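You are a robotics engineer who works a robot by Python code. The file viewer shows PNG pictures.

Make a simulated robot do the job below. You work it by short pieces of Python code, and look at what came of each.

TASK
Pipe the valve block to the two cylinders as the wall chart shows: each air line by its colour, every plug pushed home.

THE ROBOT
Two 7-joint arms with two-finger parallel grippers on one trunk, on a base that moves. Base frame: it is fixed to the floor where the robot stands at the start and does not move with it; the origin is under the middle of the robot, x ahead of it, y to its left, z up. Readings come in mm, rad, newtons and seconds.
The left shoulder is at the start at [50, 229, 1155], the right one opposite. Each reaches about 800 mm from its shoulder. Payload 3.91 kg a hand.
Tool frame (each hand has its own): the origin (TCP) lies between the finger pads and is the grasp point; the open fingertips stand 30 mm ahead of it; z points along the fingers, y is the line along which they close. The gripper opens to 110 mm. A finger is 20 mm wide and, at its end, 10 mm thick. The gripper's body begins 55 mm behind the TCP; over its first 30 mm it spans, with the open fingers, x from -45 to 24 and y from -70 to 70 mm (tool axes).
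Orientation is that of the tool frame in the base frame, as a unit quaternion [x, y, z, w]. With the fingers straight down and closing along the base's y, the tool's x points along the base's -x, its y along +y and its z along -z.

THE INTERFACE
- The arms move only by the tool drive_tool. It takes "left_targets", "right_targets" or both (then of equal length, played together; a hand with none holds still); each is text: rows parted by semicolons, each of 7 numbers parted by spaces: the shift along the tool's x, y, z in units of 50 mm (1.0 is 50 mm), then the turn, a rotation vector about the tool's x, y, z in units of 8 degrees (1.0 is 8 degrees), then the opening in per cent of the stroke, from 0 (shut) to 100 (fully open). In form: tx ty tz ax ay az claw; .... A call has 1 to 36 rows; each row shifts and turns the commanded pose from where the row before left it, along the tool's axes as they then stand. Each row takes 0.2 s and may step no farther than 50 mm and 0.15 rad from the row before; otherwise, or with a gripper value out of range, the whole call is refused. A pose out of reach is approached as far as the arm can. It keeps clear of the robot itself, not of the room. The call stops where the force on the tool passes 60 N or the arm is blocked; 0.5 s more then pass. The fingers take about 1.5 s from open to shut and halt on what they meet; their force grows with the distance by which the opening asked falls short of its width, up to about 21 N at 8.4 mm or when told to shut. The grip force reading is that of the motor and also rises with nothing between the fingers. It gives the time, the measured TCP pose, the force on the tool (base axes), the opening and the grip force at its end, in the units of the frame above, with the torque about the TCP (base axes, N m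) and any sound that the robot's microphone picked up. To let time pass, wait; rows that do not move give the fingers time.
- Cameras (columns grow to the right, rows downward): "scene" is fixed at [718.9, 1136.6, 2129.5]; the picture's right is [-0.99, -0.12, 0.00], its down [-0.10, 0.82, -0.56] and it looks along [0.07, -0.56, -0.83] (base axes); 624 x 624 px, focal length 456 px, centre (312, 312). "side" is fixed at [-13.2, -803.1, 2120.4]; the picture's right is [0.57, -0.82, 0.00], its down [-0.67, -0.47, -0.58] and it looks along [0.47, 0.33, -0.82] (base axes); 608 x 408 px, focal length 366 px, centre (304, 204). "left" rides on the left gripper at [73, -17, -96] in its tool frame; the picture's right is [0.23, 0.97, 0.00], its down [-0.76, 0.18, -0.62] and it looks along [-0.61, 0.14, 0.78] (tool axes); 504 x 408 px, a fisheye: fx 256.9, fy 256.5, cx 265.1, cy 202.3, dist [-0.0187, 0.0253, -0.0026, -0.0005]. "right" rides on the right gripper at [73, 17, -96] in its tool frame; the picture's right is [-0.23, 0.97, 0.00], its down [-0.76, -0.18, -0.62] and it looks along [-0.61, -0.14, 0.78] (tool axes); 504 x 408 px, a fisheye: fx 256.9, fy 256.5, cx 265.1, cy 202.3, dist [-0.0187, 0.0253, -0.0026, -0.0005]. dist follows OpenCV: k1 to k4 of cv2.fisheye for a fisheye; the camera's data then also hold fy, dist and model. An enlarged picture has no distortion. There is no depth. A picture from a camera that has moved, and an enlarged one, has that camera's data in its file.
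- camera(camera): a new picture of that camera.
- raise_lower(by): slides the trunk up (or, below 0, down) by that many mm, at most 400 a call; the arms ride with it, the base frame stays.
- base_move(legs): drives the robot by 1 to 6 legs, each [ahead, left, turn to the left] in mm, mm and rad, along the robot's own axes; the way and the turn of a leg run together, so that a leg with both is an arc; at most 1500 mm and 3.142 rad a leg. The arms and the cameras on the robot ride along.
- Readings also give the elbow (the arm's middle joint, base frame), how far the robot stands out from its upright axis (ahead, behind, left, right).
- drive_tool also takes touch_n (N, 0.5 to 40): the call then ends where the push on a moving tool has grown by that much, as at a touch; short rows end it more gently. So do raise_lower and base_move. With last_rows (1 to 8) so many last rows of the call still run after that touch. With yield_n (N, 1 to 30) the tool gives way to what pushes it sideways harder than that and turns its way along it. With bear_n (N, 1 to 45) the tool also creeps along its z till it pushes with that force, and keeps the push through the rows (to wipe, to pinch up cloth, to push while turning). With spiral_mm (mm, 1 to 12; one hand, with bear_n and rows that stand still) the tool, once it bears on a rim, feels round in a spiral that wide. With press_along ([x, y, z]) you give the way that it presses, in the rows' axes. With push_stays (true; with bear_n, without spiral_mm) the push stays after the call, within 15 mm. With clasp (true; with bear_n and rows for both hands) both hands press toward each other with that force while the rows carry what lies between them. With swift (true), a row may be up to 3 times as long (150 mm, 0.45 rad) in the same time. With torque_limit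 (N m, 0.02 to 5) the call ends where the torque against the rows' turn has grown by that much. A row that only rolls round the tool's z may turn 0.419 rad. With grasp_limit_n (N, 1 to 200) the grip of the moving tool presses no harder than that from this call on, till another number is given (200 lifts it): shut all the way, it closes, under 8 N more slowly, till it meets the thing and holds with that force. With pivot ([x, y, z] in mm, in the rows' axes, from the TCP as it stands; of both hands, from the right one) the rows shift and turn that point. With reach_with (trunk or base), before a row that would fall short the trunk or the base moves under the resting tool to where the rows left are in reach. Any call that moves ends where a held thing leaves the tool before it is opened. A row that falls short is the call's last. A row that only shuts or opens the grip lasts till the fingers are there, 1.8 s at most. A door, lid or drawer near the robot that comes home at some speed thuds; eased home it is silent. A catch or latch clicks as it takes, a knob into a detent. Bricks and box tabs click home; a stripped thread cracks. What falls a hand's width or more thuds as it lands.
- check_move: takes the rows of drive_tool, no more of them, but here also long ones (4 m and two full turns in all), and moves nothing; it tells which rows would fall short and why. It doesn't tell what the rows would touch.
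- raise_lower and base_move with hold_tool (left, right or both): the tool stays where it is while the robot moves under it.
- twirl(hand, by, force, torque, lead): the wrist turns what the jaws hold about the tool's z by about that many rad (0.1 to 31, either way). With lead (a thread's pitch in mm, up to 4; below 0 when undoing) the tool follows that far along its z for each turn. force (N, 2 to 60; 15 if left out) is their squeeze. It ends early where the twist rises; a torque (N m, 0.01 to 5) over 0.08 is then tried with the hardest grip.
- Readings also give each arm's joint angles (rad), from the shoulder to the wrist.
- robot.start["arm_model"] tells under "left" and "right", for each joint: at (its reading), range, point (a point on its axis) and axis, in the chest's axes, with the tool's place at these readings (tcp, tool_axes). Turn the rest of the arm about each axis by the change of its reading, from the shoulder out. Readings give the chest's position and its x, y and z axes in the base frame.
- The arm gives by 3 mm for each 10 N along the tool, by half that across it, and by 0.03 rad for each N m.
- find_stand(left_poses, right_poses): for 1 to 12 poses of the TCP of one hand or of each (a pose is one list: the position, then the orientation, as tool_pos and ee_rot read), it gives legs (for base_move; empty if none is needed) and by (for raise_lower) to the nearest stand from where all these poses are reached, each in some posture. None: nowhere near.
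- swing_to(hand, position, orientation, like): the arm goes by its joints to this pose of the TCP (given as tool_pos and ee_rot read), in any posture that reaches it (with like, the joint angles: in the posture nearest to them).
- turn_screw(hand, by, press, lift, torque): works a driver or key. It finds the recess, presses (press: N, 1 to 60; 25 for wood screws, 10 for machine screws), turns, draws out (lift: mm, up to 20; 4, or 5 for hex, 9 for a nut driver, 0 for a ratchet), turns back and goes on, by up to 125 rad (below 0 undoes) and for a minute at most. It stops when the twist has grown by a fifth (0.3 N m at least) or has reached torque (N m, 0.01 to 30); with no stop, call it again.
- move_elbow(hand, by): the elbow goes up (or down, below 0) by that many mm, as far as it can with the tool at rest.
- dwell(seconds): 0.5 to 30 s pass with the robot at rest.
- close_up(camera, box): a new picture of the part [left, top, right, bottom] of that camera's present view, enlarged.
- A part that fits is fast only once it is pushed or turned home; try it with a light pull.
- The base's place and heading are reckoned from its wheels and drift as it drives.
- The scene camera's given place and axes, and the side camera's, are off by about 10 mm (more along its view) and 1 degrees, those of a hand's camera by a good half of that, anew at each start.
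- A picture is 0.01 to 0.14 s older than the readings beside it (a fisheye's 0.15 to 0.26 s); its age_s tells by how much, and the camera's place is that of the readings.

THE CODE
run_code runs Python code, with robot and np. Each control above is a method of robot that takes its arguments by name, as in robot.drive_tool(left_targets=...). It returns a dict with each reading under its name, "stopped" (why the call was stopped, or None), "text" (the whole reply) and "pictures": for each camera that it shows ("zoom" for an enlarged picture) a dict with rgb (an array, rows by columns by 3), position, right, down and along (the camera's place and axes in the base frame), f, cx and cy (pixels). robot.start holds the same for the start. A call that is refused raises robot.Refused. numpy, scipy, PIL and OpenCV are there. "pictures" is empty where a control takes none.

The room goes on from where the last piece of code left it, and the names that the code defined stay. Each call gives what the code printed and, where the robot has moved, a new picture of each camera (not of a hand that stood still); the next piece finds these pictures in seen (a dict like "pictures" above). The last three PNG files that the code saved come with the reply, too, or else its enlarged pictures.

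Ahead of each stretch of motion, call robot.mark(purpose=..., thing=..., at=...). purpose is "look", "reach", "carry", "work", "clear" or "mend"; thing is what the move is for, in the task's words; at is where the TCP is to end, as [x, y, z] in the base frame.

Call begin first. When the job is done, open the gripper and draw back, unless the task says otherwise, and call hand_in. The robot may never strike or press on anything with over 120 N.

Request:
begin()

```text
The code runs in /workdir/runs/start0.
clock: 0.0
left_tool_pos: [349.1, -54.5, 1192.3]
left_ee_rot: [-0.001, 1.0, 0.0, 0.0]
left_contact_force: [0.1, 0.5, 0.7]
left_ft_torque: [0.03, -0.01, 0.02]
left_width: 110.3
left_grasp_force: 0.2
left_joint angles: [2.093, 0.087, -1.415, 1.515, -1.051, 1.775, -1.616]
left_elbow: [317.7, 234.0, 1313.7]
right_tool_pos: [369.3, -397.0, 1168.8]
right_ee_rot: [0.0, 1.0, 0.0, 0.001]
right_contact_force: [0.3, -0.1, 0.1]
right_ft_torque: [0.0, 0.01, 0.01]
right_width: 110.0
right_grasp_force: 0.1
right_joint angles: [-0.133, 2.086, 0.421, 1.784, -1.012, 1.693, -2.747]
right_elbow: [87.5, -495.6, 1311.6]
trunk travel left (down, up): [-375.0, 128.0]
robot x, y, heading: [1.8, 2.5, -0.002]
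stands out: [415.0, 295.0, 295.0, 566.0]
chest position: [0.7, 0.5, 1155.8]
chest axes: [[1.0, 0.0, 0.0], [0.0, 1.0, 0.0], [0.0, 0.0, 1.0]]
at 0 s; pictures: scene, right, left, side
```

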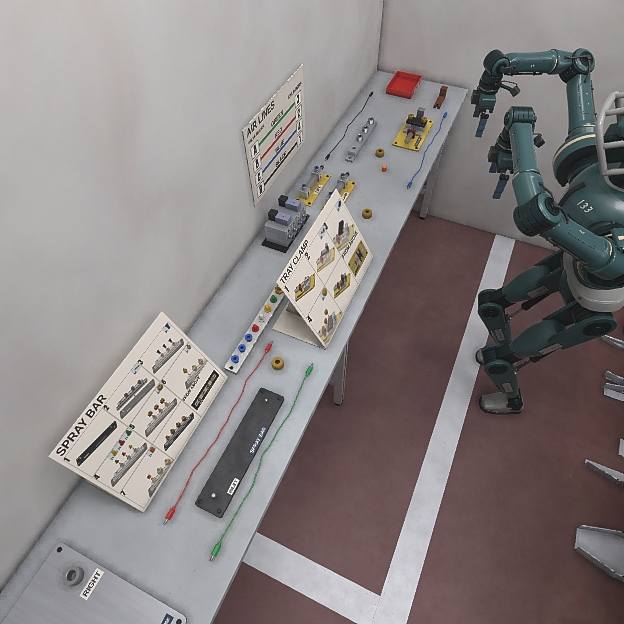

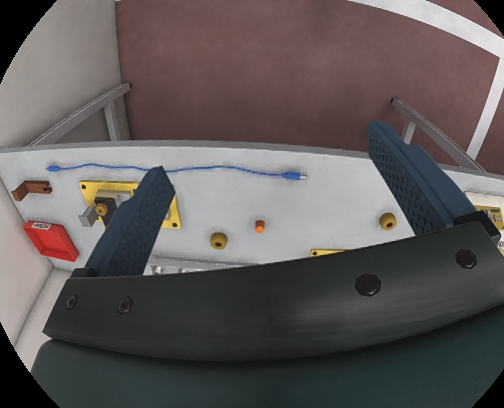

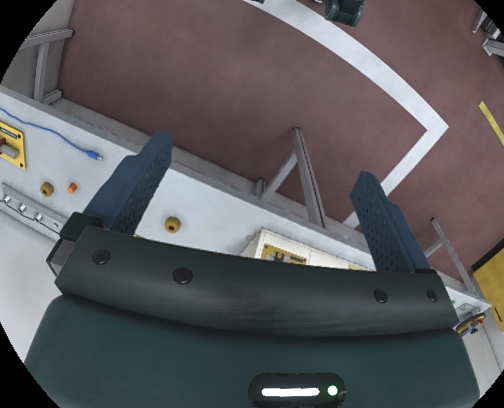

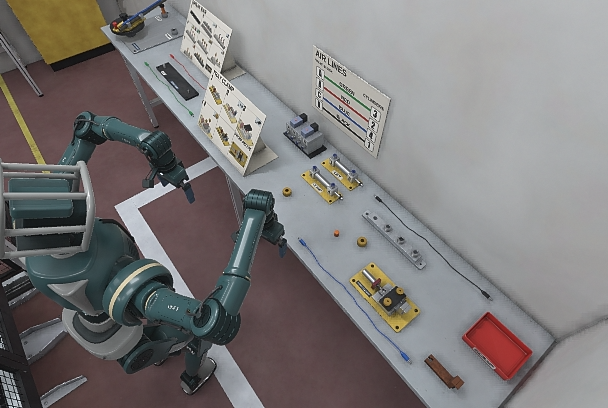

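```python
from PIL import Image
import os
print(os.getcwd())
print(robot.start.keys())
def cu(cam, box, name):
    r = robot.close_up(camera=cam, box=box)
    p = r['pictures']['zoom']
    Image.fromarray(p['rgb']).save(name)
    return p
z1 = cu('side',[300,35,400,165],'z1.png')
z2 = cu('side',[275,105,375,205],'z2.png')
z3 = cu('scene',[250,150,370,270],'z3.png')
print({k:v for k,v in z1.items() if k!='rgb'}, z1['rgb'].shape)
print(robot.start['arm_model'])
for c,p in robot.start['pictures'].items(): print(c,{k:v for k,v in p.items() if k!='rgb'})
```

```text
/workdir/runs/start0
dict_keys(['stopped', 'text', 'clock', 'left_tool_pos', 'left_ee_rot', 'left_contact_force', 'left_ft_torque', 'left_width', 'left_grasp_force', 'left_joint angles', 'left_elbow', 'right_tool_pos', 'right_ee_rot', 'right_contact_force', 'right_ft_torque', 'right_width', 'right_grasp_force', 'right_joint angles', 'right_elbow', 'trunk travel left (down, up)', 'robot x, y, heading', 'stands out', 'chest position', 'chest axes', 'pictures', 'arm_model'])
{'position': array([ -13.2, -803.1, 2120.4]), 'right': array([ 0.5731, -0.8195,  0.    ]), 'down': array([-0.668 , -0.4672, -0.5793]), 'along': array([ 0.4747,  0.332 , -0.8151]), 'f': 1149.9, 'cx': 159.6, 'cy': 530.4, 'age_s': 0.032} (408, 608, 3)
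{'left': {'at': [2.093, 0.08639, -1.41581, 1.51529, -1.05104, 1.77535, -1.61565], 'range': [[-1.15192, 2.96706], [-0.40143, 2.56563], [-2.56563, 2.56563], [0.03491, 2.51327], [-2.86234, 2.86234], [-2.00713, 2.00713], [-3.00197, 3.00197]], 'point': [[50.0, 164.6, 0.0], [50.0, 229.0, 0.0], [130.3, 237.0, 46.2], [317.6, 236.1, 157.6], [339.2, 145.0, 186.9], [348.3, -54.5, 228.4], [348.3, -54.6, 173.4]], 'axis': [[0.0, -1.0, 0.0], [-0.4988, 0.0, 0.8667], [-0.8635, -0.0863, -0.497], [0.5044, -0.1538, -0.8497], [-0.0448, 0.978, -0.2036], [0.999, 0.0458, 0.0001], [-0.0001, 0.0006, 1.0]], 'slides': [False, False, False, False, False, False, False], 'tcp': [348.3, -54.6, 38.4], 'tool_axes': [[-1.0, -0.0009, -0.0001], [-0.0009, 1.0, -0.0006], [0.0001, -0.0006, -1.0]]}, 'right': {'at': [-0.13334, 2.08497, 0.42045, 1.78408, -1.01264, 1.69332, -2.74767], 'range': [[-1.15192, 2.96706], [-0.40143, 2.56563], [-2.56563, 2.56563], [0.03491, 2.51327], [-2.86234, 2.86234], [-2.00713, 2.00713], [-3.00197, 3.00197]], 'point': [[50.0, -164.6, 0.0], [50.0, -229.0, 0.0], [56.1, -310.0, 45.3], [89.3, -494.9, 155.7], [182.6, -474.5, 178.0], [369.6, -396.9, 203.0], [369.6, -396.9, 148.0]], 'axis': [[0.0, -1.0, 0.0], [-0.9911, 0.0, 0.133], [0.0654, -0.8707, 0.4875], [-0.2989, 0.449, 0.842], [0.9166, 0.3806, 0.1224], [-0.3835, 0.9235, 0.0003], [0.0, 0.0004, -1.0]], 'slides': [False, False, False, False, False, False, False], 'tcp': [369.6, -396.8, 13.0], 'tool_axes': [[-1.0, 0.0002, 0.0], [0.0002, 1.0, 0.0004], [0.0, 0.0004, -1.0]]}}
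scene {'position': array([ 718.9, 1136.6, 2129.5]), 'right': array([-0.9928, -0.1197,  0.    ]), 'down': array([-0.0992,  0.8229, -0.5595]), 'along': array([ 0.067 , -0.5555, -0.8288]), 'f': 456.1, 'cx': 312.0, 'cy': 312.0, 'age_s': 0.031}
right {'position': array([ 296. , -379.8, 1264.2]), 'right': array([2.271e-01, 9.739e-01, 8.000e-04]), 'down': array([ 0.7607, -0.178 ,  0.6243]), 'along': array([ 0.6081, -0.1411, -0.7812]), 'f': 256.9, 'cx': 265.1, 'cy': 202.3, 'fy': 256.5, 'dist': array([-0.0187,  0.0253, -0.0026, -0.0005]), 'model': 'fisheye', 'age_s': 0.215}
left {'position': array([ 276.4,  -71.4, 1289.4]), 'right': array([-2.278e-01,  9.737e-01, -6.000e-04]), 'down': array([0.7616, 0.1786, 0.623 ]), 'along': array([ 0.6068,  0.1415, -0.7822]), 'f': 256.9, 'cx': 265.1, 'cy': 202.3, 'fy': 256.5, 'dist': array([-0.0187,  0.0253, -0.0026, -0.0005]), 'model': 'fisheye', 'age_s': 0.189}
side {'position': array([ -13.2, -803.1, 2120.4]), 'right': array([ 0.5731, -0.8195,  0.    ]), 'down': array([-0.668 , -0.4672, -0.5793]), 'along': array([ 0.4747,  0.332 , -0.8151]), 'f': 366.4, 'cx': 304.0, 'cy': 204.0, 'age_s': 0.032}
at 0 s; pictures: z1.png, z2.png, z3.png
```

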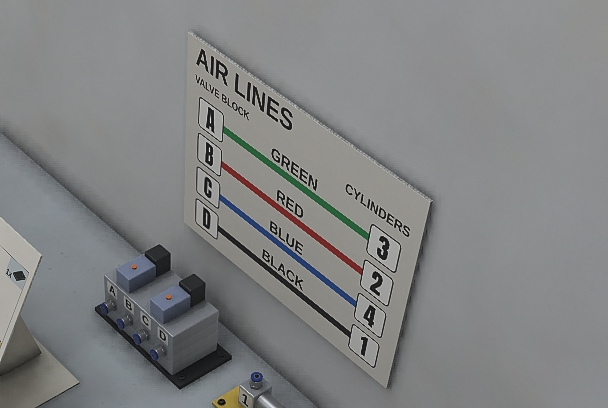

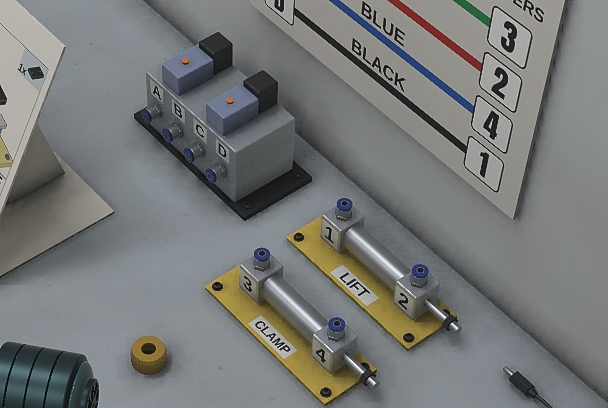

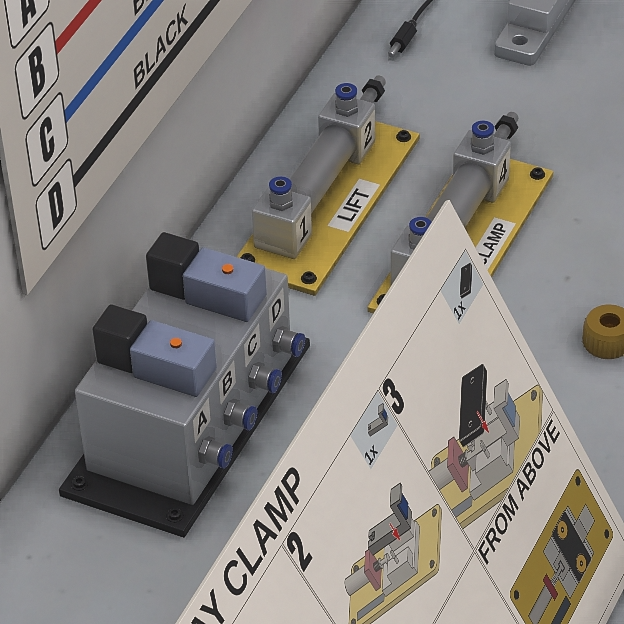

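```python
z4 = cu('scene',[140,330,350,570],'z4.png')
z5 = cu('side',[280,180,520,400],'z5.png')
z6 = cu('scene',[300,60,480,240],'z6.png')
```

```text
at 0 s; pictures: z4.png, z5.png, z6.png
```

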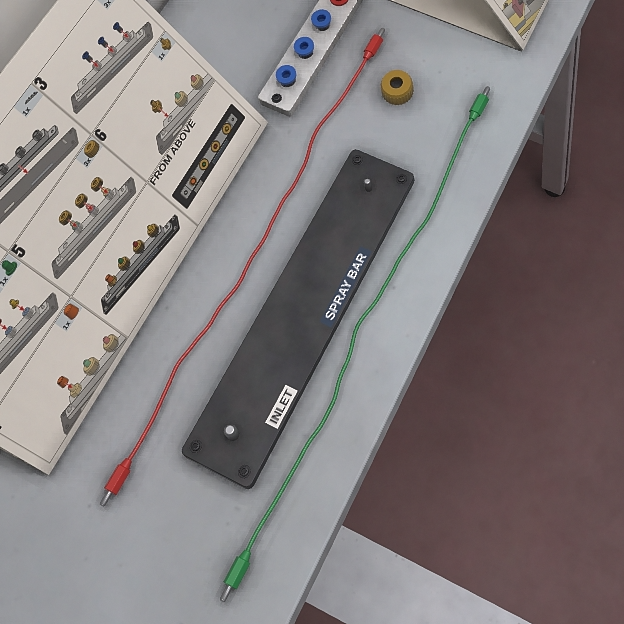

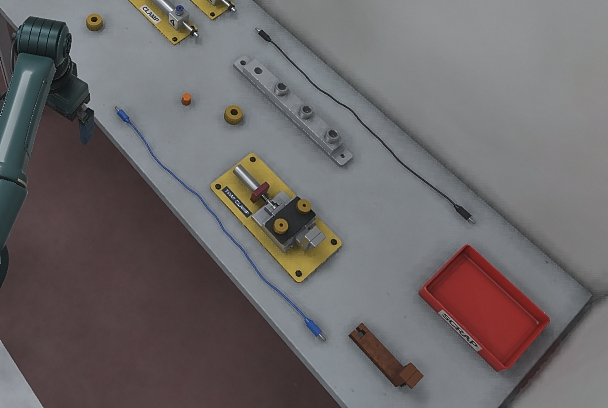

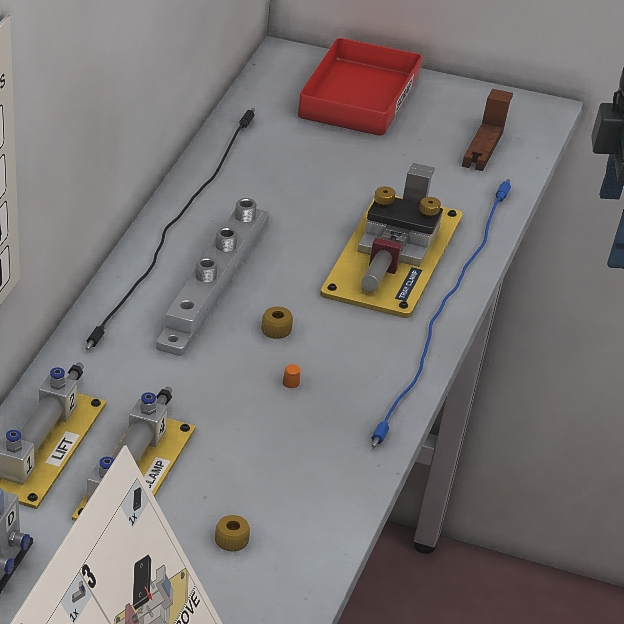

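```python
import cv2
from scipy.spatial.transform import Rotation as Rot
from scipy.optimize import least_squares
np.set_printoptions(precision=3, suppress=True, linewidth=160)
def ray(p,u,v):
    if p.get('model')=='fisheye':
        K=np.array([[p['f'],0,p['cx']],[0,p['fy'],p['cy']],[0,0,1.]])
        xy=cv2.fisheye.undistortPoints(np.array([[[u,v]]],float),K,np.array(p['dist'],float))[0,0]
    else:
        xy=np.array([(u-p['cx'])/p['f'],(v-p['cy'])/p.get('fy',p['f'])])
    d=xy[0]*np.array(p['right'])+xy[1]*np.array(p['down'])+np.array(p['along'])
    return np.array(p['position'],float), d/np.linalg.norm(d)
def proj(p,X):
    X=np.array(X,float)-p['position']
    c=np.array([X@p['right'],X@p['down'],X@p['along']])
    if p.get('model')=='fisheye':
        r=np.hypot(c[0],c[1]); th=np.arctan2(r,c[2]); k=p['dist']
        td=th*(1+k[0]*th**2+k[1]*th**4+k[2]*th**6+k[3]*th**8)
        return np.array([p['cx']+p['f']*td*c[0]/r,p['cy']+p['fy']*td*c[1]/r])
    return np.array([p['cx']+p['f']*c[0]/c[2],p['cy']+p.get('fy',p['f'])*c[1]/c[2]])
def onz(p,u,v,z):
    o,d=ray(p,u,v); return o+d*(z-o[2])/d[2]
def tri(*obs):
    A=np.zeros((3,3));b=np.zeros(3);rs=[]
    for p,u,v in obs:
        o,d=ray(p,u,v);M=np.eye(3)-np.outer(d,d);A+=M;b+=M@o;rs.append((o,M))
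    X=np.linalg.solve(A,b)
    return X,[round(float(np.linalg.norm(M@(X-o))),1) for o,M in rs]
print('port1',tri((z2,344,205),(z3,280,184)))
print('port2',tri((z2,420,271),(z3,346,90)))
print('port3',tri((z2,262,254),(z3,420,224)))
print('port4',tri((z2,338,324),(z3,483,128)))
print('A',tri((z2,147,116),(z3,225,457)))
print('B',tri((z2,167,135),(z3,250,418)))
print('C',tri((z2,188,155),(z3,275,381)))
print('D',tri((z2,210,176),(z3,299,345)))
print('blue near tip',tri((z5,116,107),(z6,374,446)))
print('blue far tip',tri((z5,325,340),(z6,507,180)))
print('black near tip',tri((z5,256,28),(z6,88,348)))
print('black far tip',tri((z5,475,222),(z6,253,108)))
z7=cu('scene',[150,490,230,570],'z7.png')
z8=cu('scene',[250,325,330,405],'z8.png')
z9=cu('side',[130,40,220,130],'z9.png')
```

```text
port1 (array([ 940.864, -276.817,  932.111]), [25.4, 25.4])
port2 (array([ 904.512, -390.557,  934.025]), [26.8, 26.8])
port3 (array([ 832.426, -243.14 ,  933.199]), [26.1, 26.1])
port4 (array([ 796.184, -357.58 ,  934.28 ]), [28.0, 28.0])
A (array([945.657, -10.648, 912.848]), [25.0, 25.0])
B (array([932.961, -48.292, 914.494]), [24.8, 24.8])
C (array([920.256, -86.234, 915.089]), [25.1, 25.1])
D (array([ 907.878, -124.691,  914.942]), [25.3, 25.3])
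blue near tip (array([ 533.066, -365.142,  881.161]), [30.9, 30.9])
blue far tip (array([ 359.194, -917.571,  889.311]), [34.5, 34.5])
black near tip (array([ 881.107, -508.485,  881.797]), [29.2, 29.2])
black far tip (array([  704.9  , -1056.056,   892.917]), [33.5, 33.5])
at 0 s; pictures: z7.png, z8.png, z9.png
```

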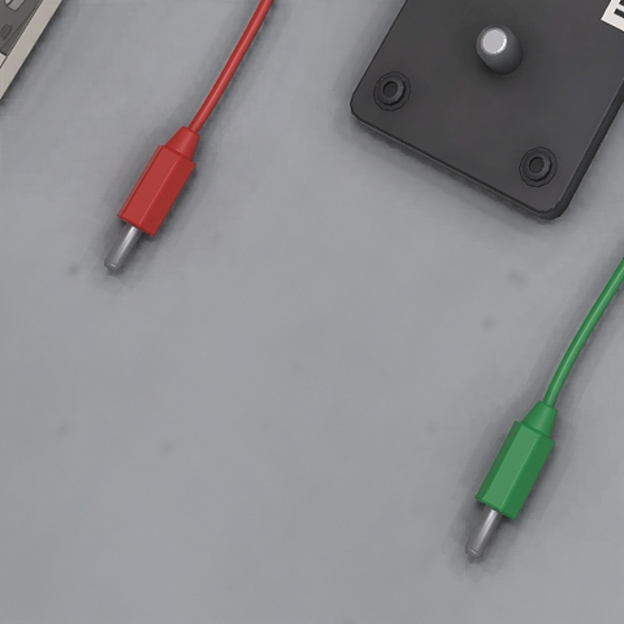

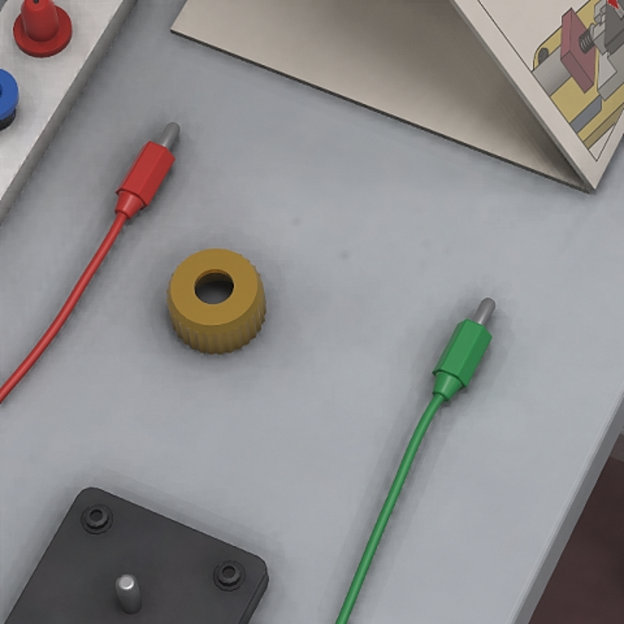

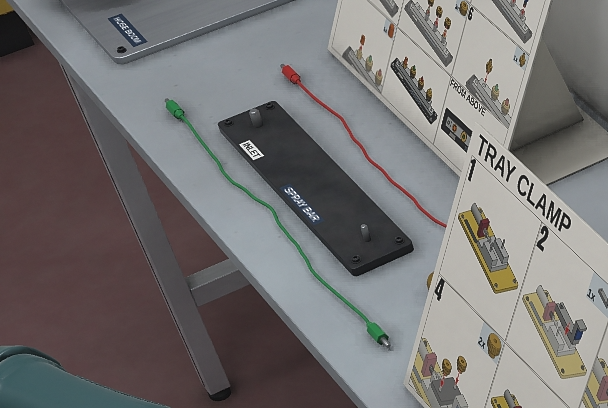

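```python
z10=cu('scene',[440,90,550,210],'z10.png')
z11=cu('side',[135,150,215,210],'z11.png')
z12=cu('side',[240,205,320,265],'z12.png')
S=robot.start
def pose(r,h): return np.array(r[h+'_tool_pos'],float), Rot.from_quat(r[h+'_ee_rot']).as_matrix()
for h in ('left','right'):
    P,R=pose(S,h)
    for s in (-1,1):
        X=P+R@np.array([0,s*60,30.])
        print(h,s,X,proj(z10,X),proj(z11 if h=='left' else z12,X))
```

```text
left -1 [ 349.22 -114.5  1162.3 ] [193.162 426.488] [429.302 348.681]
left 1 [ 348.98    5.5  1162.3 ] [208.834 558.667] [252.874 235.245]
right -1 [ 369.36 -457.   1138.8 ] [118.31  136.291] [320.926 337.151]
right 1 [ 369.36 -337.   1138.8 ] [128.49 239.21] [110.466 202.186]
at 0 s; pictures: z10.png, z11.png, z12.png
```

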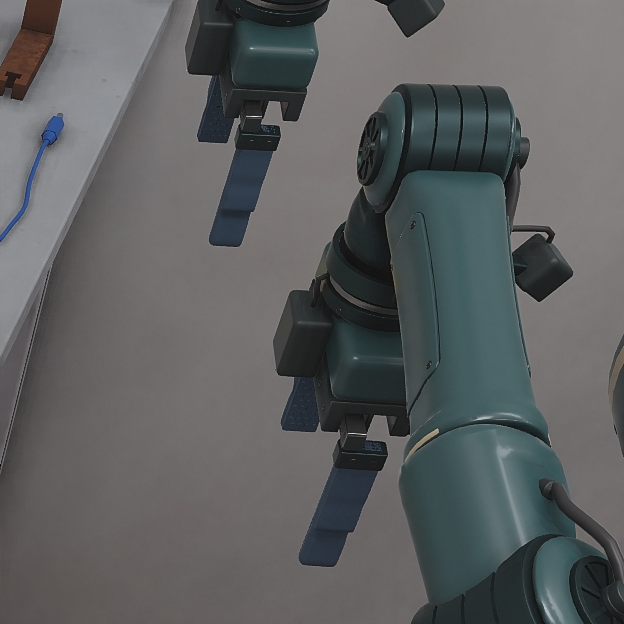

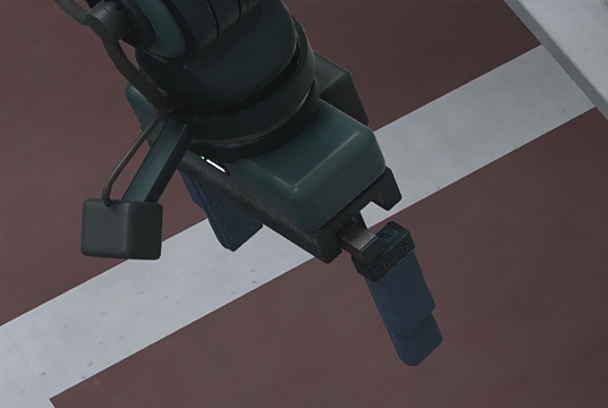

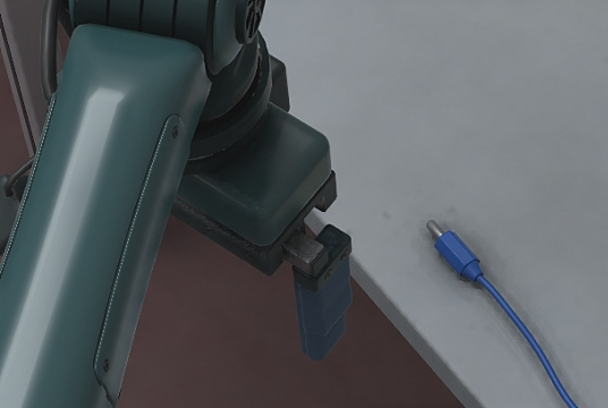

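```python
z13=cu('right',[190,140,410,290],'z13.png')
z14=cu('right',[0,140,200,290],'z14.png')
z15=cu('left',[0,100,220,280],'z15.png')
```

```text
at 0 s; pictures: z13.png, z14.png, z15.png
```

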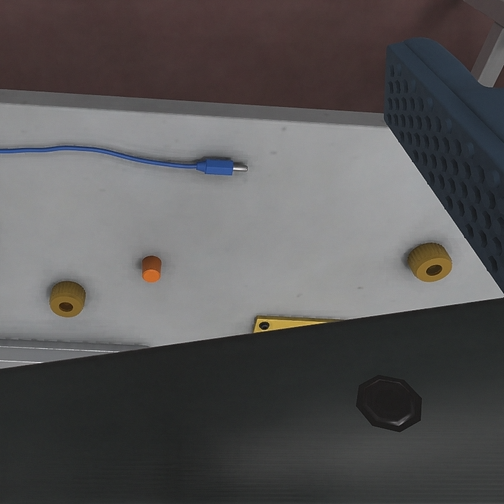

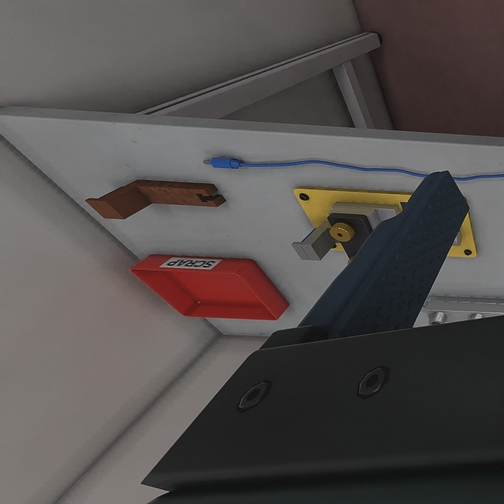

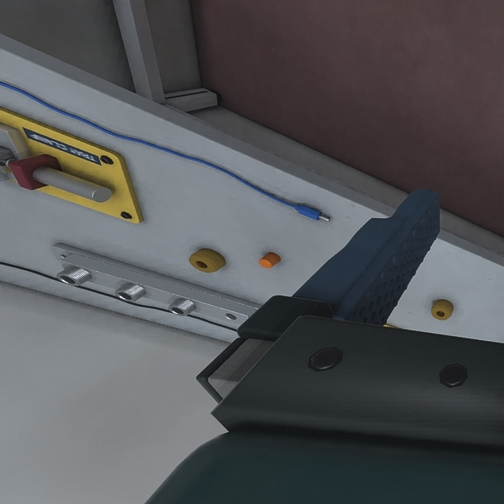

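```python
def tag(p,cam,r=None):
    p['cam']=cam
    if cam in('left','right'): p['tool']=pose(r,cam)
    return p
for p in (z1,z2,z5,z9,z11,z12): tag(p,'side')
for p in (z3,z4,z6,z7,z8,z10): tag(p,'scene')
tag(z13,'right',S);tag(z14,'right',S);tag(z15,'left',S)
CAL={c:np.zeros(6) for c in('scene','side','left','right')}
def cor(p,cal=None):
    c=(cal or CAL)[p['cam']]; q=dict(p)
    dR=Rot.from_rotvec(c[3:]).as_matrix(); dp=c[:3]
    if 'tool' in p:
        R=p['tool'][1]; dR=R@dR@R.T; dp=R@dp
    q['position']=np.array(p['position'])+dp
    for k in('right','down','along'): q[k]=dR@np.array(p[k])
    return q
OBS={
'p1':[(z2,344,205),(z3,280,184),(z6,13,435)],
'p2':[(z2,420,271),(z3,346,90),(z6,58,373)],
'p3':[(z2,262,254),(z3,420,224)],
'p4':[(z2,338,324),(z3,483,128),(z6,148,397)],
'A':[(z2,147,116),(z3,225,457)],'B':[(z2,167,135),(z3,250,418)],'C':[(z2,188,155),(z3,275,381)],'D':[(z2,210,176),(z3,299,345)],
'blue1':[(z12,430,223),(z6,374,446),(z13,247,168),(z15,330,219)],
'blue2':[(z5,325,340),(z6,507,180),(z14,203,161)],
'black1':[(z5,256,28),(z6,88,348)],'black2':[(z5,475,222),(z6,253,108)],
'nut1':[(z2,148,349),(z6,233,525),(z13,434,269),(z15,440.5,313.5)],
'nut2':[(z5,235,112),(z6,277,315),(z13,66,306),(z15,202,264.5)],
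'cap':[(z5,187,97),(z6,292,369),(z13,151.5,275),(z15,265.5,263)],
'scr':[(z2,327,392),(z3,538,173),(z13,264,326)],
'green1':[(z8,489,299),(z9,390,349)],'green2':[(z7,472,556),(z9,166,99)],
'red2':[(z7,111,269),(z9,282,65)],
'pin1':[(z8,126,581),(z9,365,226)],'pin2':[(z7,492,40),(z9,254,110)],
}
PL,RL=pose(S,'left');PR,RR=pose(S,'right')
KNOWN=[(PL+RL@[0,62,30],(z10,317,566)),(PL+RL@[0,-55,30],(z10,298,430)),(PR+RR@[0,62,30],(z10,225,246)),(PR+RR@[0,-55,30],(z10,212,142)),
(PL+RL@[0,-62,30],(z11,427,354)),(PL+RL@[0,55,30],(z11,248,240)),(PR+RR@[0,-62,30],(z12,329,351))]
def ba(OBS,KNOWN,extra=None,sig=None):
    names=list(OBS); cams=list(CAL)
    x0=np.concatenate([CAL[c] for c in cams]+[tri(*[(cor(p),u,v) for p,u,v in OBS[n]])[0] for n in names])
    def un(x): return {c:x[6*i:6*i+6] for i,c in enumerate(cams)},{n:x[24+3*i:27+3*i] for i,n in enumerate(names)}
    def f(x):
        cal,X=un(x); r=[]; cache={}
        def cc(p):
            if id(p) not in cache: cache[id(p)]=cor(p,cal)
            return cache[id(p)]
        for n in names:
            for p,u,v in OBS[n]: r+=list((proj(cc(p),X[n])-[u,v])/p.get('sig',1.5))
        for Xk,(p,u,v) in KNOWN: r+=list((proj(cc(p),Xk)-[u,v])/p.get('ksig',4))
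        for c in cams:
            s=(10,0.0175) if c in('scene','side') else (4,0.01)
            r+=list(cal[c][:3]/s[0])+list(cal[c][3:]/s[1])
        if extra: r+=list(extra(X))
        return np.array(r)
    s=least_squares(f,x0,x_scale='jac',loss='soft_l1',f_scale=2)
    cal,X=un(s.x)
    return cal,X,s
def ex(X):
    z=[X[n][2] for n in('blue1','blue2','black1','black2','green1','green2','red2')]
    zp=[X[n][2] for n in('p1','p2','p3','p4')]
    return list((np.array(z)-np.mean(z))/1.0)+list((np.array(zp)-np.mean(zp))/0.5)
cal,X,s=ba(OBS,KNOWN,ex)
CAL.update(cal)
for c in cal: print(c,cal[c][:3],np.degrees(cal[c][3:]))
for n in X: print(n,X[n],[np.round(proj(cor(p),X[n])-[u,v],1) for p,u,v in OBS[n]])
for Xk,(p,u,v) in KNOWN: print(proj(cor(p),Xk)-[u,v])
```

```text
scene [ 14.847  -3.591 -13.883] [-0.345 -1.314  0.878]
side [  1.089   6.193 -10.482] [ 0.073 -0.183 -0.194]
left [-1.242 -0.543 -1.574] [ 0.022 -0.359  0.192]
right [-10.904  -3.73    7.582] [ 0.063 -0.287 -0.191]
p1 [ 983.969 -273.003  920.743] [array([ 0.7, -0.9]), array([0.3, 0.4]), array([ 0.5, -0. ])]
p2 [ 948.482 -387.806  920.737] [array([ 0.1, -0.3]), array([0.4, 0.4]), array([-0.4, -0.7])]
p3 [ 873.795 -239.884  920.824] [array([ 0.7, -0. ]), array([0.2, 0.6])]
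p4 [ 838.556 -355.01   920.736] [array([-0.5,  0.3]), array([-0.5, -0.4]), array([0.3, 0. ])]
A [984.652  -5.724 903.932] [array([-0.3,  0.3]), array([-0.2, -0.2])]
B [972.517 -43.568 905.253] [array([ 0.1, -0.1]), array([0.1, 0.1])]
C [960.241 -81.687 905.397] [array([ 0.2, -0.2]), array([0.1, 0.1])]
D [ 948.331 -120.364  904.796] [array([ 0.3, -0.3]), array([0.2, 0.2])]
blue1 [ 573.587 -365.015  865.466] [array([-0.5,  0.6]), array([-0.9, -0.1]), array([0. , 0.1]), array([-0.3,  0.7])]
blue2 [ 402.069 -927.125  865.421] [array([0.3, 0.4]), array([ 0.8, -0.4]), array([0.8, 0.3])]
black1 [ 927.104 -508.437  865.484] [array([-0.1,  0.5]), array([-0.2,  0.1])]
black2 [  756.618 -1070.053   865.514] [array([-0.2,  0.5]), array([-0.4,  0.1])]
nut1 [ 726.697 -196.063  881.834] [array([-0.2, -0.5]), array([0.5, 0.4]), array([-0.7,  0.1]), array([0.1, 0.5])]
nut2 [ 698.451 -579.79   879.639] [array([-0.3,  0.3]), array([-0.3, -0.2]), array([0.2, 0.3]), array([-0. , -0.7])]
cap [ 674.459 -478.362  877.99 ] [array([ 0. , -0.1]), array([0.1, 0.2]), array([-0.1,  0.2]), array([ 0., -0.])]
scr [ 794.924 -372.798  866.822] [array([-0.9,  0. ]), array([-0.6, -0.6]), array([-0.4, -0.7])]
green1 [848.931 474.244 864.867] [array([ 0.4, -0.1]), array([ 0.2, -1.8])]
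green2 [1022.73  1041.995  865.55 ] [array([-0.1, -0. ]), array([-0.2,  0.7])]
red2 [1161.05   977.463  865.471] [array([0., 0.]), array([0.1, 0.2])]
pin1 [964.375 620.96  890.593] [array([-0.1, -0.1]), array([-0.4,  0.3])]
pin2 [1049.17   897.206  891.369] [array([0., 0.]), array([ 0.1, -0. ])]
[-3.223 -0.77 ]
[-1.887  4.672]
[ 0.826 -2.754]
[2.25  0.203]
[0.601 1.321]
[5.174 3.973]
[-1.454 -4.717]
at 0 s; pictures: none, as the robot has not moved
```

```python
ang=np.mean([np.arctan2(*( (X[i]-X[j])[[0,1]] )) for i,j in(('p1','p2'),('p3','p4'),('A','D'),('pin2','pin1'),('blue1','blue2'),('black1','black2'),('green2','green1'))])
print([np.degrees(np.arctan2(*( (X[i]-X[j])[[0,1]] ))) for i,j in(('p1','p2'),('p3','p4'),('A','D'),('pin2','pin1'),('blue1','blue2'),('black1','black2'),('green2','green1'))])
TH=-np.radians(17.1)
ea=np.array([np.cos(TH),np.sin(TH),0]);eb=np.array([-np.sin(TH),np.cos(TH),0]);ez=np.array([0,0,1.])
RB=np.c_[ea,eb,ez]
def toB(P): return RB.T@np.array(P,float)
def frB(P): return RB@np.array(P,float)
for n in X: print(n,toB(X[n]))
z16=tag(cu('scene',[220,170,400,350],'z16.png'),'scene')
z17=tag(cu('side',[170,50,330,190],'z17.png'),'side')
z18=tag(cu('scene',[404,180,624,430],'z18.png'),'scene')
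```

```text
[np.float64(17.17703369427384), np.float64(17.018910619631857), np.float64(17.579498742321572), np.float64(17.064111153411414), np.float64(16.968649811417407), np.float64(16.88637329854764), np.float64(17.02031748329627)]
p1 [1020.744   28.392  920.743]
p2 [1020.583  -91.77   920.737]
p3 [905.703  27.652 920.824]
p4 [905.873 -92.746 920.736]
A [942.807 284.056 903.932]
B [942.336 244.317 905.253]
C [941.811 204.274 905.397]
D [941.801 163.804 904.796]
blue1 [ 655.56  -180.221  865.466]
blue2 [ 656.907 -767.915  865.421]
black1 [1035.62  -213.355  865.484]
black2 [1037.809 -800.273  865.514]
nut1 [752.222  26.283 881.834]
nut2 [ 838.056 -348.786  879.639]
cap [ 785.301 -258.897  877.99 ]
scr [ 869.4   -122.578  866.822]
green1 [671.955 702.899 864.867]
green2 [ 671.129 1296.655  865.55 ]
red2 [ 822.31  1275.648  865.471]
pin1 [739.155 877.074 890.593]
pin2 [ 738.974 1166.041  891.369]
at 0 s; pictures: z16.png, z17.png, z18.png
```

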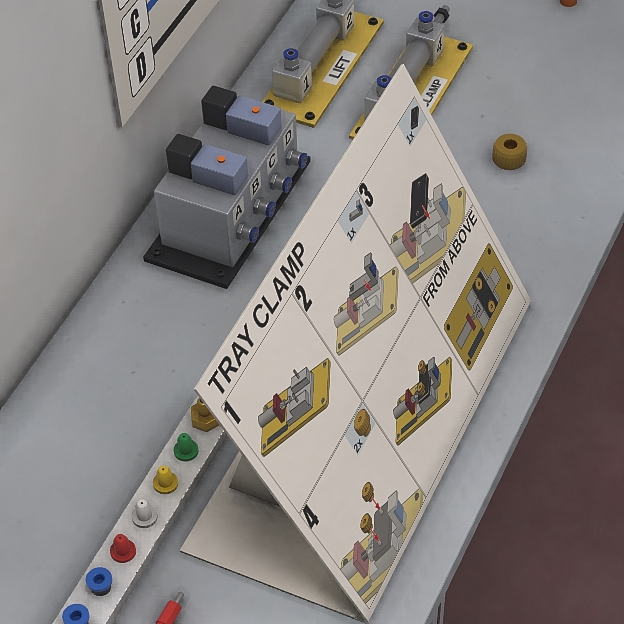

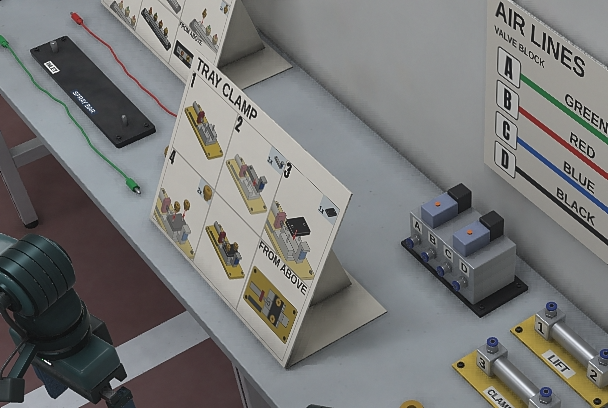

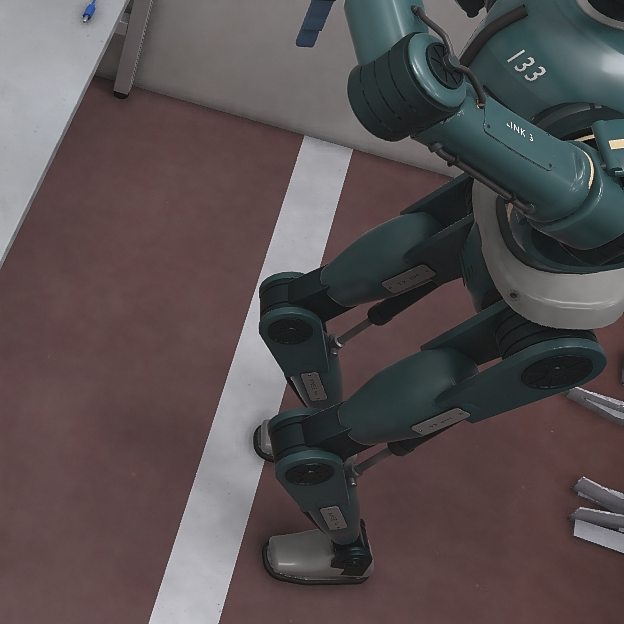

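```python
def T(*o):
    Xx,e=tri(*[(cor(p),u,v) for p,u,v in o]); return toB(Xx),e
def Z(p,u,v,z): return toB(onz(cor(p),u,v,z))
def ona(p,u,v,a):
    o,d=ray(cor(p),u,v); o=toB(o); d=toB(d); return o+d*(a-o[0])/d[0]
print('placard top right',T((z16,402,65),(z17,352,193)))
print('placard top left',T((z16,195,388),(z17,195,53)))
print('placard bot right',T((z16,531,302),(z17,284,367)))
print('placard bot left',T((z16,368,620),(z17,151,217)))
print('foot back right',Z(z17,386,312,859),'foot back left',Z(z16,181,550,859))
print('edge',Z(z16,624,188,858),Z(z16,420,624,858),Z(z6,582,101,858),Z(z6,338,624,858),Z(z4,292,624,858))
print('back edge',Z(z6,268,37,858),Z(z16,0,412,858),Z(z5,592,297,858))
print('chart corner',T((z2,514,217),(z3,27,291)))
print('sol button',T((z2,185,62),(z3,176,342)),T((z2,230,101),(z3,227,268)))
print('block corner top front left',T((z2,147,73),(z3,184,423)))
print('block plate', Z(z2,244,218,862),Z(z2,311,177,862),Z(z3,186,532,862))
sc=tag(S['pictures']['scene'],'scene'); sd=tag(S['pictures']['side'],'side')
print('spray placard',T((sc,162,312),(sd,232,28)),Z(sc,227,375,860),Z(sc,143,512,860))
print('red1',Z(z8,173,124,865.5))
print('bench leg',Z(sc,338,403,0),Z(z18,121,97,0))
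print('knee', T((sc,485,330),(sd,215,345)))
print('toe',onz(cor(z18),263,560,20),'heel',onz(cor(z18),373,565,20))
for y in (100,130,160): 
    o,d=ray(cor(z18),272,440); print('knee at y',y,o+d*(y-o[1])/d[1])
    o,d=ray(cor(z18),556,372); print('hip at y',y,o+d*(y-o[1])/d[1])
    o,d=ray(cor(z18),474,200); print('pelvis front at y',y-130,o+d*(y-130-o[1])/d[1])
print('floor line',Z(sc,400,600,0),Z(sc,505,240,0))
print('end wall',Z(z18,300,133,0),Z(z18,450,177,0))
# plug dims
pts=[(111,269),(135,228),(178,151),(194,128)]
Q=[Z(z7,u,v,865.5) for u,v in pts]; print(Q,[np.linalg.norm(q-Q[0]) for q in Q])
pts=[(472,556),(496,510),(534,430),(550,403)]
Q=[Z(z7,u,v,865.5) for u,v in pts]; print(Q,[np.linalg.norm(q-Q[0]) for q in Q])
print('width',np.linalg.norm(Z(z7,492,462,865.5)-Z(z7,534,481,865.5)), np.linalg.norm(Z(z7,475,532,865.5)-Z(z7,491,540,865.5)))
```

```text
placard top right (array([ 806.527,  219.487, 1125.678]), [0.3, 0.3])
placard top left (array([ 804.085,  637.962, 1123.448]), [3.8, 3.8])
placard bot right (array([654.946, 220.682, 865.43 ]), [0.9, 0.9])
placard bot left (array([656.015, 639.212, 866.084]), [1.3, 1.3])
foot back right [846.918 222.193 859.   ] foot back left [847.969 638.381 859.   ]
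edge [620.435  16.677 858.   ] [611.611 619.668 858.   ] [  614.176 -1011.867   858.   ] [602.537  98.812 858.   ] [ 603.901 1285.309  858.   ]
back edge [ 1089.257 -1005.11    858.   ] [1091.673  566.412  858.   ] [ 1090.149 -1013.225   858.   ]
chart corner (array([1290.749,   12.106,  717.399]), [15.5, 15.5])
sol button (array([984.795, 263.364, 977.711]), [0.9, 0.9]) (array([985.342, 183.391, 977.74 ]), [0.8, 0.8])
block corner top front left (array([960.623, 303.412, 946.969]), [1.2, 1.2])
block plate [956.831 121.612 862.   ] [1057.441  123.766  862.   ] [955.886 325.008 862.   ]
spray placard (array([1036.436,  854.471, 1133.21 ]), [2.2, 2.2]) [896.162 844.916 860.   ] [ 892.099 1273.973  860.   ]
red1 [824.015 682.991 865.5  ]
bench leg [675.369 440.377   0.   ] [ 674.92  -962.578    0.   ]
knee (array([ 160.169, -108.22 ,  228.34 ]), [18.5, 18.5])
toe [ 93.681 151.71   20.   ] heel [-115.077  135.652   20.   ]
knee at y 100 [175.867 100.    388.563]
hip at y 100 [-155.515  100.     668.879]
pelvis front at y -30 [ 27.473 -30.    881.499]
knee at y 130 [192.069 130.    438.719]
hip at y 130 [-129.69   130.     710.895]
pelvis front at y 0 [ 45.691   0.    913.333]
knee at y 160 [208.27  160.    488.875]
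hip at y 160 [-103.864  160.     752.91 ]
pelvis front at y 30 [ 63.91   30.    945.168]
floor line [ 132.964 1097.936    0.   ] [ 151.248 -987.637    0.   ]
end wall [  224.713 -1018.533     0.   ] [ -139.656 -1016.079     0.   ]
[array([ 822.352, 1275.649,  865.5  ]), array([ 822.422, 1262.116,  865.5  ]), array([ 823.184, 1236.548,  865.5  ]), array([ 822.456, 1228.359,  865.5  ])] [np.float64(0.0), np.float64(13.533343647967099), np.float64(39.11003361726574), np.float64(47.28992079358203)]
[array([ 671.142, 1296.658,  865.5  ]), array([ 671.089, 1282.633,  865.5  ]), array([ 672.076, 1258.305,  865.5  ]), array([ 671.492, 1249.547,  865.5  ])] [np.float64(0.0), np.float64(14.025536066137096), np.float64(38.36429778717662), np.float64(47.11276607346501)]
width 14.936664187020094 5.742219497324838
at 0 s; pictures: none, as the robot has not moved
```

```python
AM=S['arm_model']
def fk(h,q,chest=np.zeros(3),Rc=np.eye(3)):
    m=AM[h]; R=np.eye(3); t=np.zeros(3); pts=[]; axs=[]
    for i in range(7):
        p=np.array(m['point'][i]); ax=np.array(m['axis'][i]); ax=ax/np.linalg.norm(ax)
        pts.append(R@p+t); axs.append(R@ax)
        Ri=Rot.from_rotvec(ax*(q[i]-m['at'][i])).as_matrix()
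        t=t+R@(p-Ri@p); R=R@Ri
    P=R@np.array(m['tcp'])+t; Rt=R@np.array(m['tool_axes']).T
    return chest+Rc@P,Rc@Rt,chest+np.array(pts)@Rc.T,np.array(axs)@Rc.T
for h in('left','right'):
    print(fk(h,S[h+'_joint angles'],np.array(S['chest position']))[:3])
    print('zero',fk(h,np.zeros(7)))
r=robot.check_move(right_targets='0 0 1 0 0 0 100; 0 0 0 0 0 -8 100')
print(r)
g1=tag(cu('scene',[465,80,525,145],'g1.png'),'scene')
g2=tag(cu('side',[130,120,220,210],'g2.png'),'side')
# draw the stated body box
def draw(p,pts,name,lines=None,col=(255,0,0)):
    im=p['rgb'].copy(); q=cor(p)
    uv=[proj(q,x) for x in pts]
    for u in uv: cv2.circle(im,(int(round(u[0]-.5)),int(round(u[1]-.5))),2,col,-1)
    for i,j in (lines or []): cv2.line(im,tuple(int(round(k-.5)) for k in uv[i]),tuple(int(round(k-.5)) for k in uv[j]),col,1)
    Image.fromarray(im).save(name)
BOXL=[(0,1),(2,3),(4,5),(6,7),(0,2),(1,3),(4,6),(5,7),(0,4),(1,5),(2,6),(3,7)]
def boxpts(xs,ys,zs): return [np.array([x,y,z],float) for x in xs for y in ys for z in zs]
draw(g2,[PL+RL@v for v in boxpts((-24,24),(-50,50),(-55,-105))],'g2b.png',BOXL)
draw(z11,[PL+RL@v for v in boxpts((-24,24),(-50,50),(-55,-105))],'g3b.png',BOXL)
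```

```text
(array([ 349.095,  -54.1  , 1194.547]), array([[-1.   , -0.001,  0.   ],
       [-0.001,  1.   , -0.002],
       [-0.   , -0.002, -1.   ]]), array([[  50.7  ,  165.1  , 1155.8  ],
       [  50.7  ,  229.5  , 1155.8  ],
       [ 130.996,  237.557, 1201.998],
       [ 318.288,  236.792, 1313.412],
       [ 339.921,  145.734, 1342.817],
       [ 349.094,  -53.715, 1384.546],
       [ 349.095,  -53.898, 1329.547]]))
zero (array([  49.851,  229.128, -800.004]), array([[-1., -0., -0.],
       [-0.,  1., -0.],
       [ 0., -0., -1.]]), array([[  50.   ,  164.6  ,    0.   ],
       [  50.   ,  229.   ,    0.   ],
       [  49.99 ,  228.977,  -92.987],
       [  69.947,  229.019, -309.998],
       [  49.899,  229.007, -406.031],
       [  49.942,  229.041, -610.004],
       [  49.872,  229.049, -665.004]]), array([[ 0., -1.,  0.],
       [ 1.,  0.,  0.],
       [-0., -0.,  1.],
       [ 0., -1.,  0.],
       [-0.,  0.,  1.],
       [ 0., -1.,  0.],
       [ 0.,  0.,  1.]]))
(array([ 370.379, -396.038, 1169.239]), array([[-1.   ,  0.   ,  0.001],
       [ 0.   ,  1.   ,  0.   ],
       [-0.001,  0.   , -1.   ]]), array([[  50.7  , -164.1  , 1155.8  ],
       [  50.7  , -228.5  , 1155.8  ],
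       [  56.796, -309.453, 1201.185],
       [  89.98 , -494.231, 1311.794],
       [ 183.254, -473.778, 1334.154],
       [ 370.206, -396.09 , 1359.239],
       [ 370.256, -396.104, 1304.239]]))
zero (array([  49.97 , -228.961, -799.999]), array([[-1., -0.,  0.],
       [-0.,  1., -0.],
       [-0., -0., -1.]]), array([[  50.   , -164.6  ,    0.   ],
       [  50.   , -229.   ,    0.   ],
       [  50.015, -228.962,  -93.007],
       [  69.972, -228.99 , -309.987],
       [  49.977, -229.043, -406.   ],
       [  49.951, -229.007, -609.999],
       [  49.963, -228.992, -664.999]]), array([[ 0., -1.,  0.],
       [-1.,  0.,  0.],
       [-0., -0., -1.],
       [-0., -1.,  0.],
       [ 0., -0., -1.],
       [-0., -1.,  0.],
       [ 0., -0., -1.]]))
{'stopped': None, 'text': 'right hand would fall short: row 2 (row 2: joint 7 at its end (1 is at the shoulder); short by 1.0 mm and 0.716 rad; another posture of the arm reaches the last pose; with reach_with the robot looks for a place from which the rows are in reach)', 'right hand would fall short': 'row 2 (row 2: joint 7 at its end (1 is at the shoulder); short by 1.0 mm and 0.716 rad; another posture of the arm reaches the last pose; with reach_with the robot looks for a place from which the rows are in reach)', 'pictures': {}}
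at 0 s; pictures: scene, side, g2.png, g2b.png, g3b.png
```

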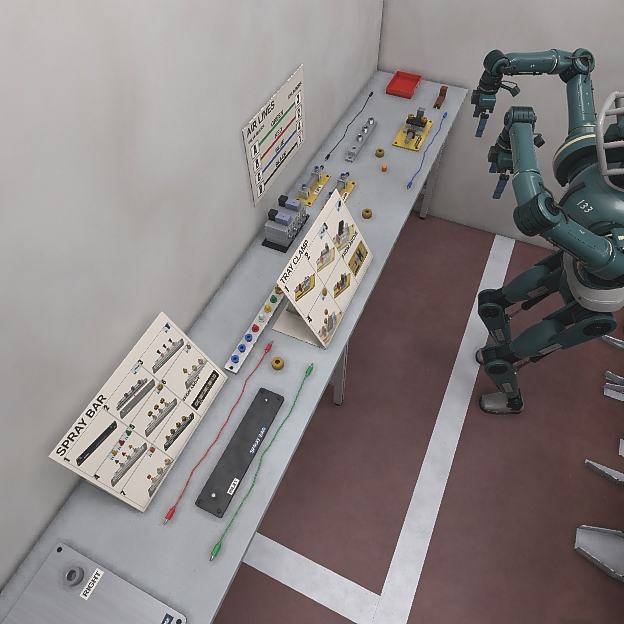

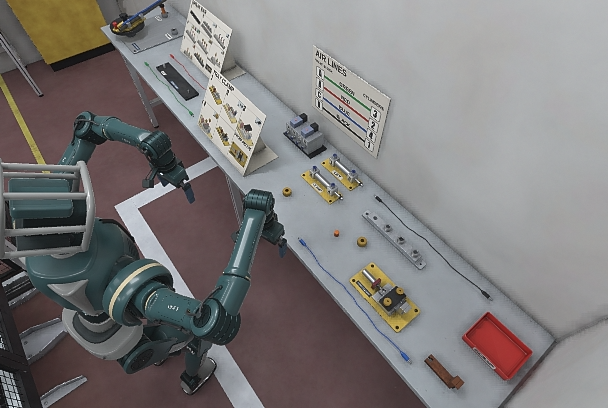

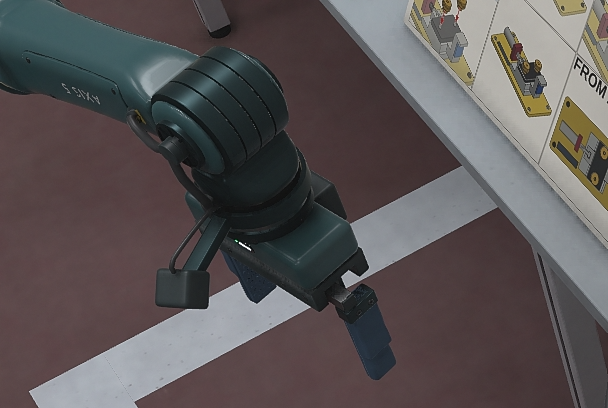

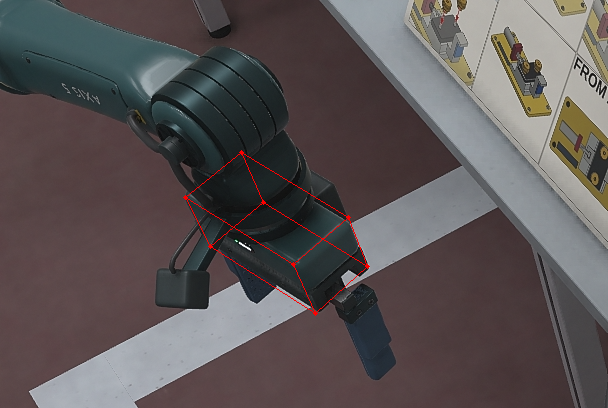

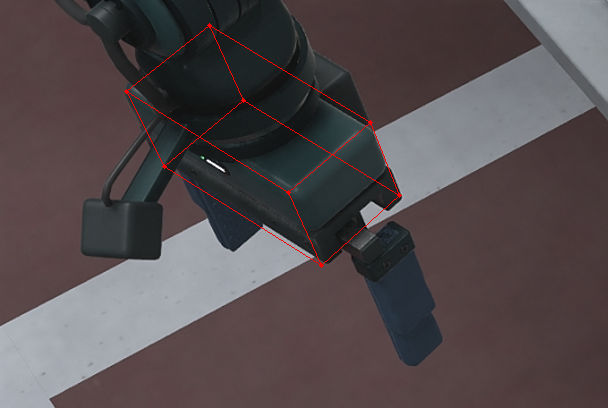

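```python
def Rgrasp(d,up,alpha,sgn,roll=0):
    # d: plug axis (to tip), up: side on which the hand stands; sgn +1 tip to +x, -1 tip to -x. bench axes
    d=np.array(d,float);d/=np.linalg.norm(d);up=np.array(up,float);up=up-d*(up@d);up/=np.linalg.norm(up)
    up=Rot.from_rotvec(d*np.radians(roll)).apply(up)
    a=np.radians(alpha); z=d*np.cos(a)-up*np.sin(a); x=sgn*(d*np.sin(a)+up*np.cos(a))
    return np.c_[x,np.cross(z,x),z]
def P7(P,R): return list(frB(P))+list(Rot.from_matrix(RB@R).as_quat())
def standB(res,cur=S):
    x,y,hd=cur['robot x, y, heading']
    for l in res['legs']:
        if abs(l[2])<1e-6: dx,dy=l[0],l[1]
        else:
            s,c=np.sin(l[2])/l[2],(1-np.cos(l[2]))/l[2]; dx,dy=s*l[0]-c*l[1],c*l[0]+s*l[1]
        x+=np.cos(hd)*dx-np.sin(hd)*dy; y+=np.sin(hd)*dx+np.cos(hd)*dy; hd+=l[2]
    return toB([x,y,0])[:2],np.degrees(hd-TH)
RLp=Rgrasp([0,1,0],[0,0,1],90,1); RRp=Rgrasp([0,-1,0],[0,0,1],55,-1)
for nm,kw in dict(black=dict(left_poses=[P7([1036,-240,888],RLp)],right_poses=[P7([1037,-762,885],RRp)]),
               blackL=dict(left_poses=[P7([1036,-240,888],RLp)]),
               far=dict(left_poses=[P7([1150,-240,888],RLp)],right_poses=[P7([1150,-762,885],RRp)]),
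               far2=dict(left_poses=[P7([1300,-240,888],RLp)],right_poses=[P7([1300,-762,885],RRp)]),
               valveA=dict(left_poses=[P7([928,284,927],Rgrasp([1,0,0],[0,0,1],90,1))])).items():
    r=robot.find_stand(**kw); print(nm,r['text'])
    try: print(standB(r))
    except Exception as e: print(e,r)
```

```text
black legs: [[300.0, -600.0, 0.0], [0.0, 0.0, -0.262]]
by: -100.0
(array([ 463.176, -483.27 ]), np.float64(1.973914208546268))
blackL legs: [[300.0, -375.0, 0.0], [0.0, 0.0, -1.047]]
by: 0.0
(array([ 397.447, -268.085]), np.float64(-43.003272709223346))
far legs: None
by: None
'NoneType' object is not iterable {'stopped': None, 'text': 'legs: None\nby: None', 'legs': None, 'by': None, 'pictures': {}}
far2 legs: None
by: None
'NoneType' object is not iterable {'stopped': None, 'text': 'legs: None\nby: None', 'legs': None, 'by': None, 'pictures': {}}
valveA legs: [[375.0, -150.0, 0.0], [0.0, 0.0, -0.262]]
by: 0.0
(array([403.447, -30.99 ]), np.float64(1.973914208546268))
at 0 s; pictures: scene, side
```

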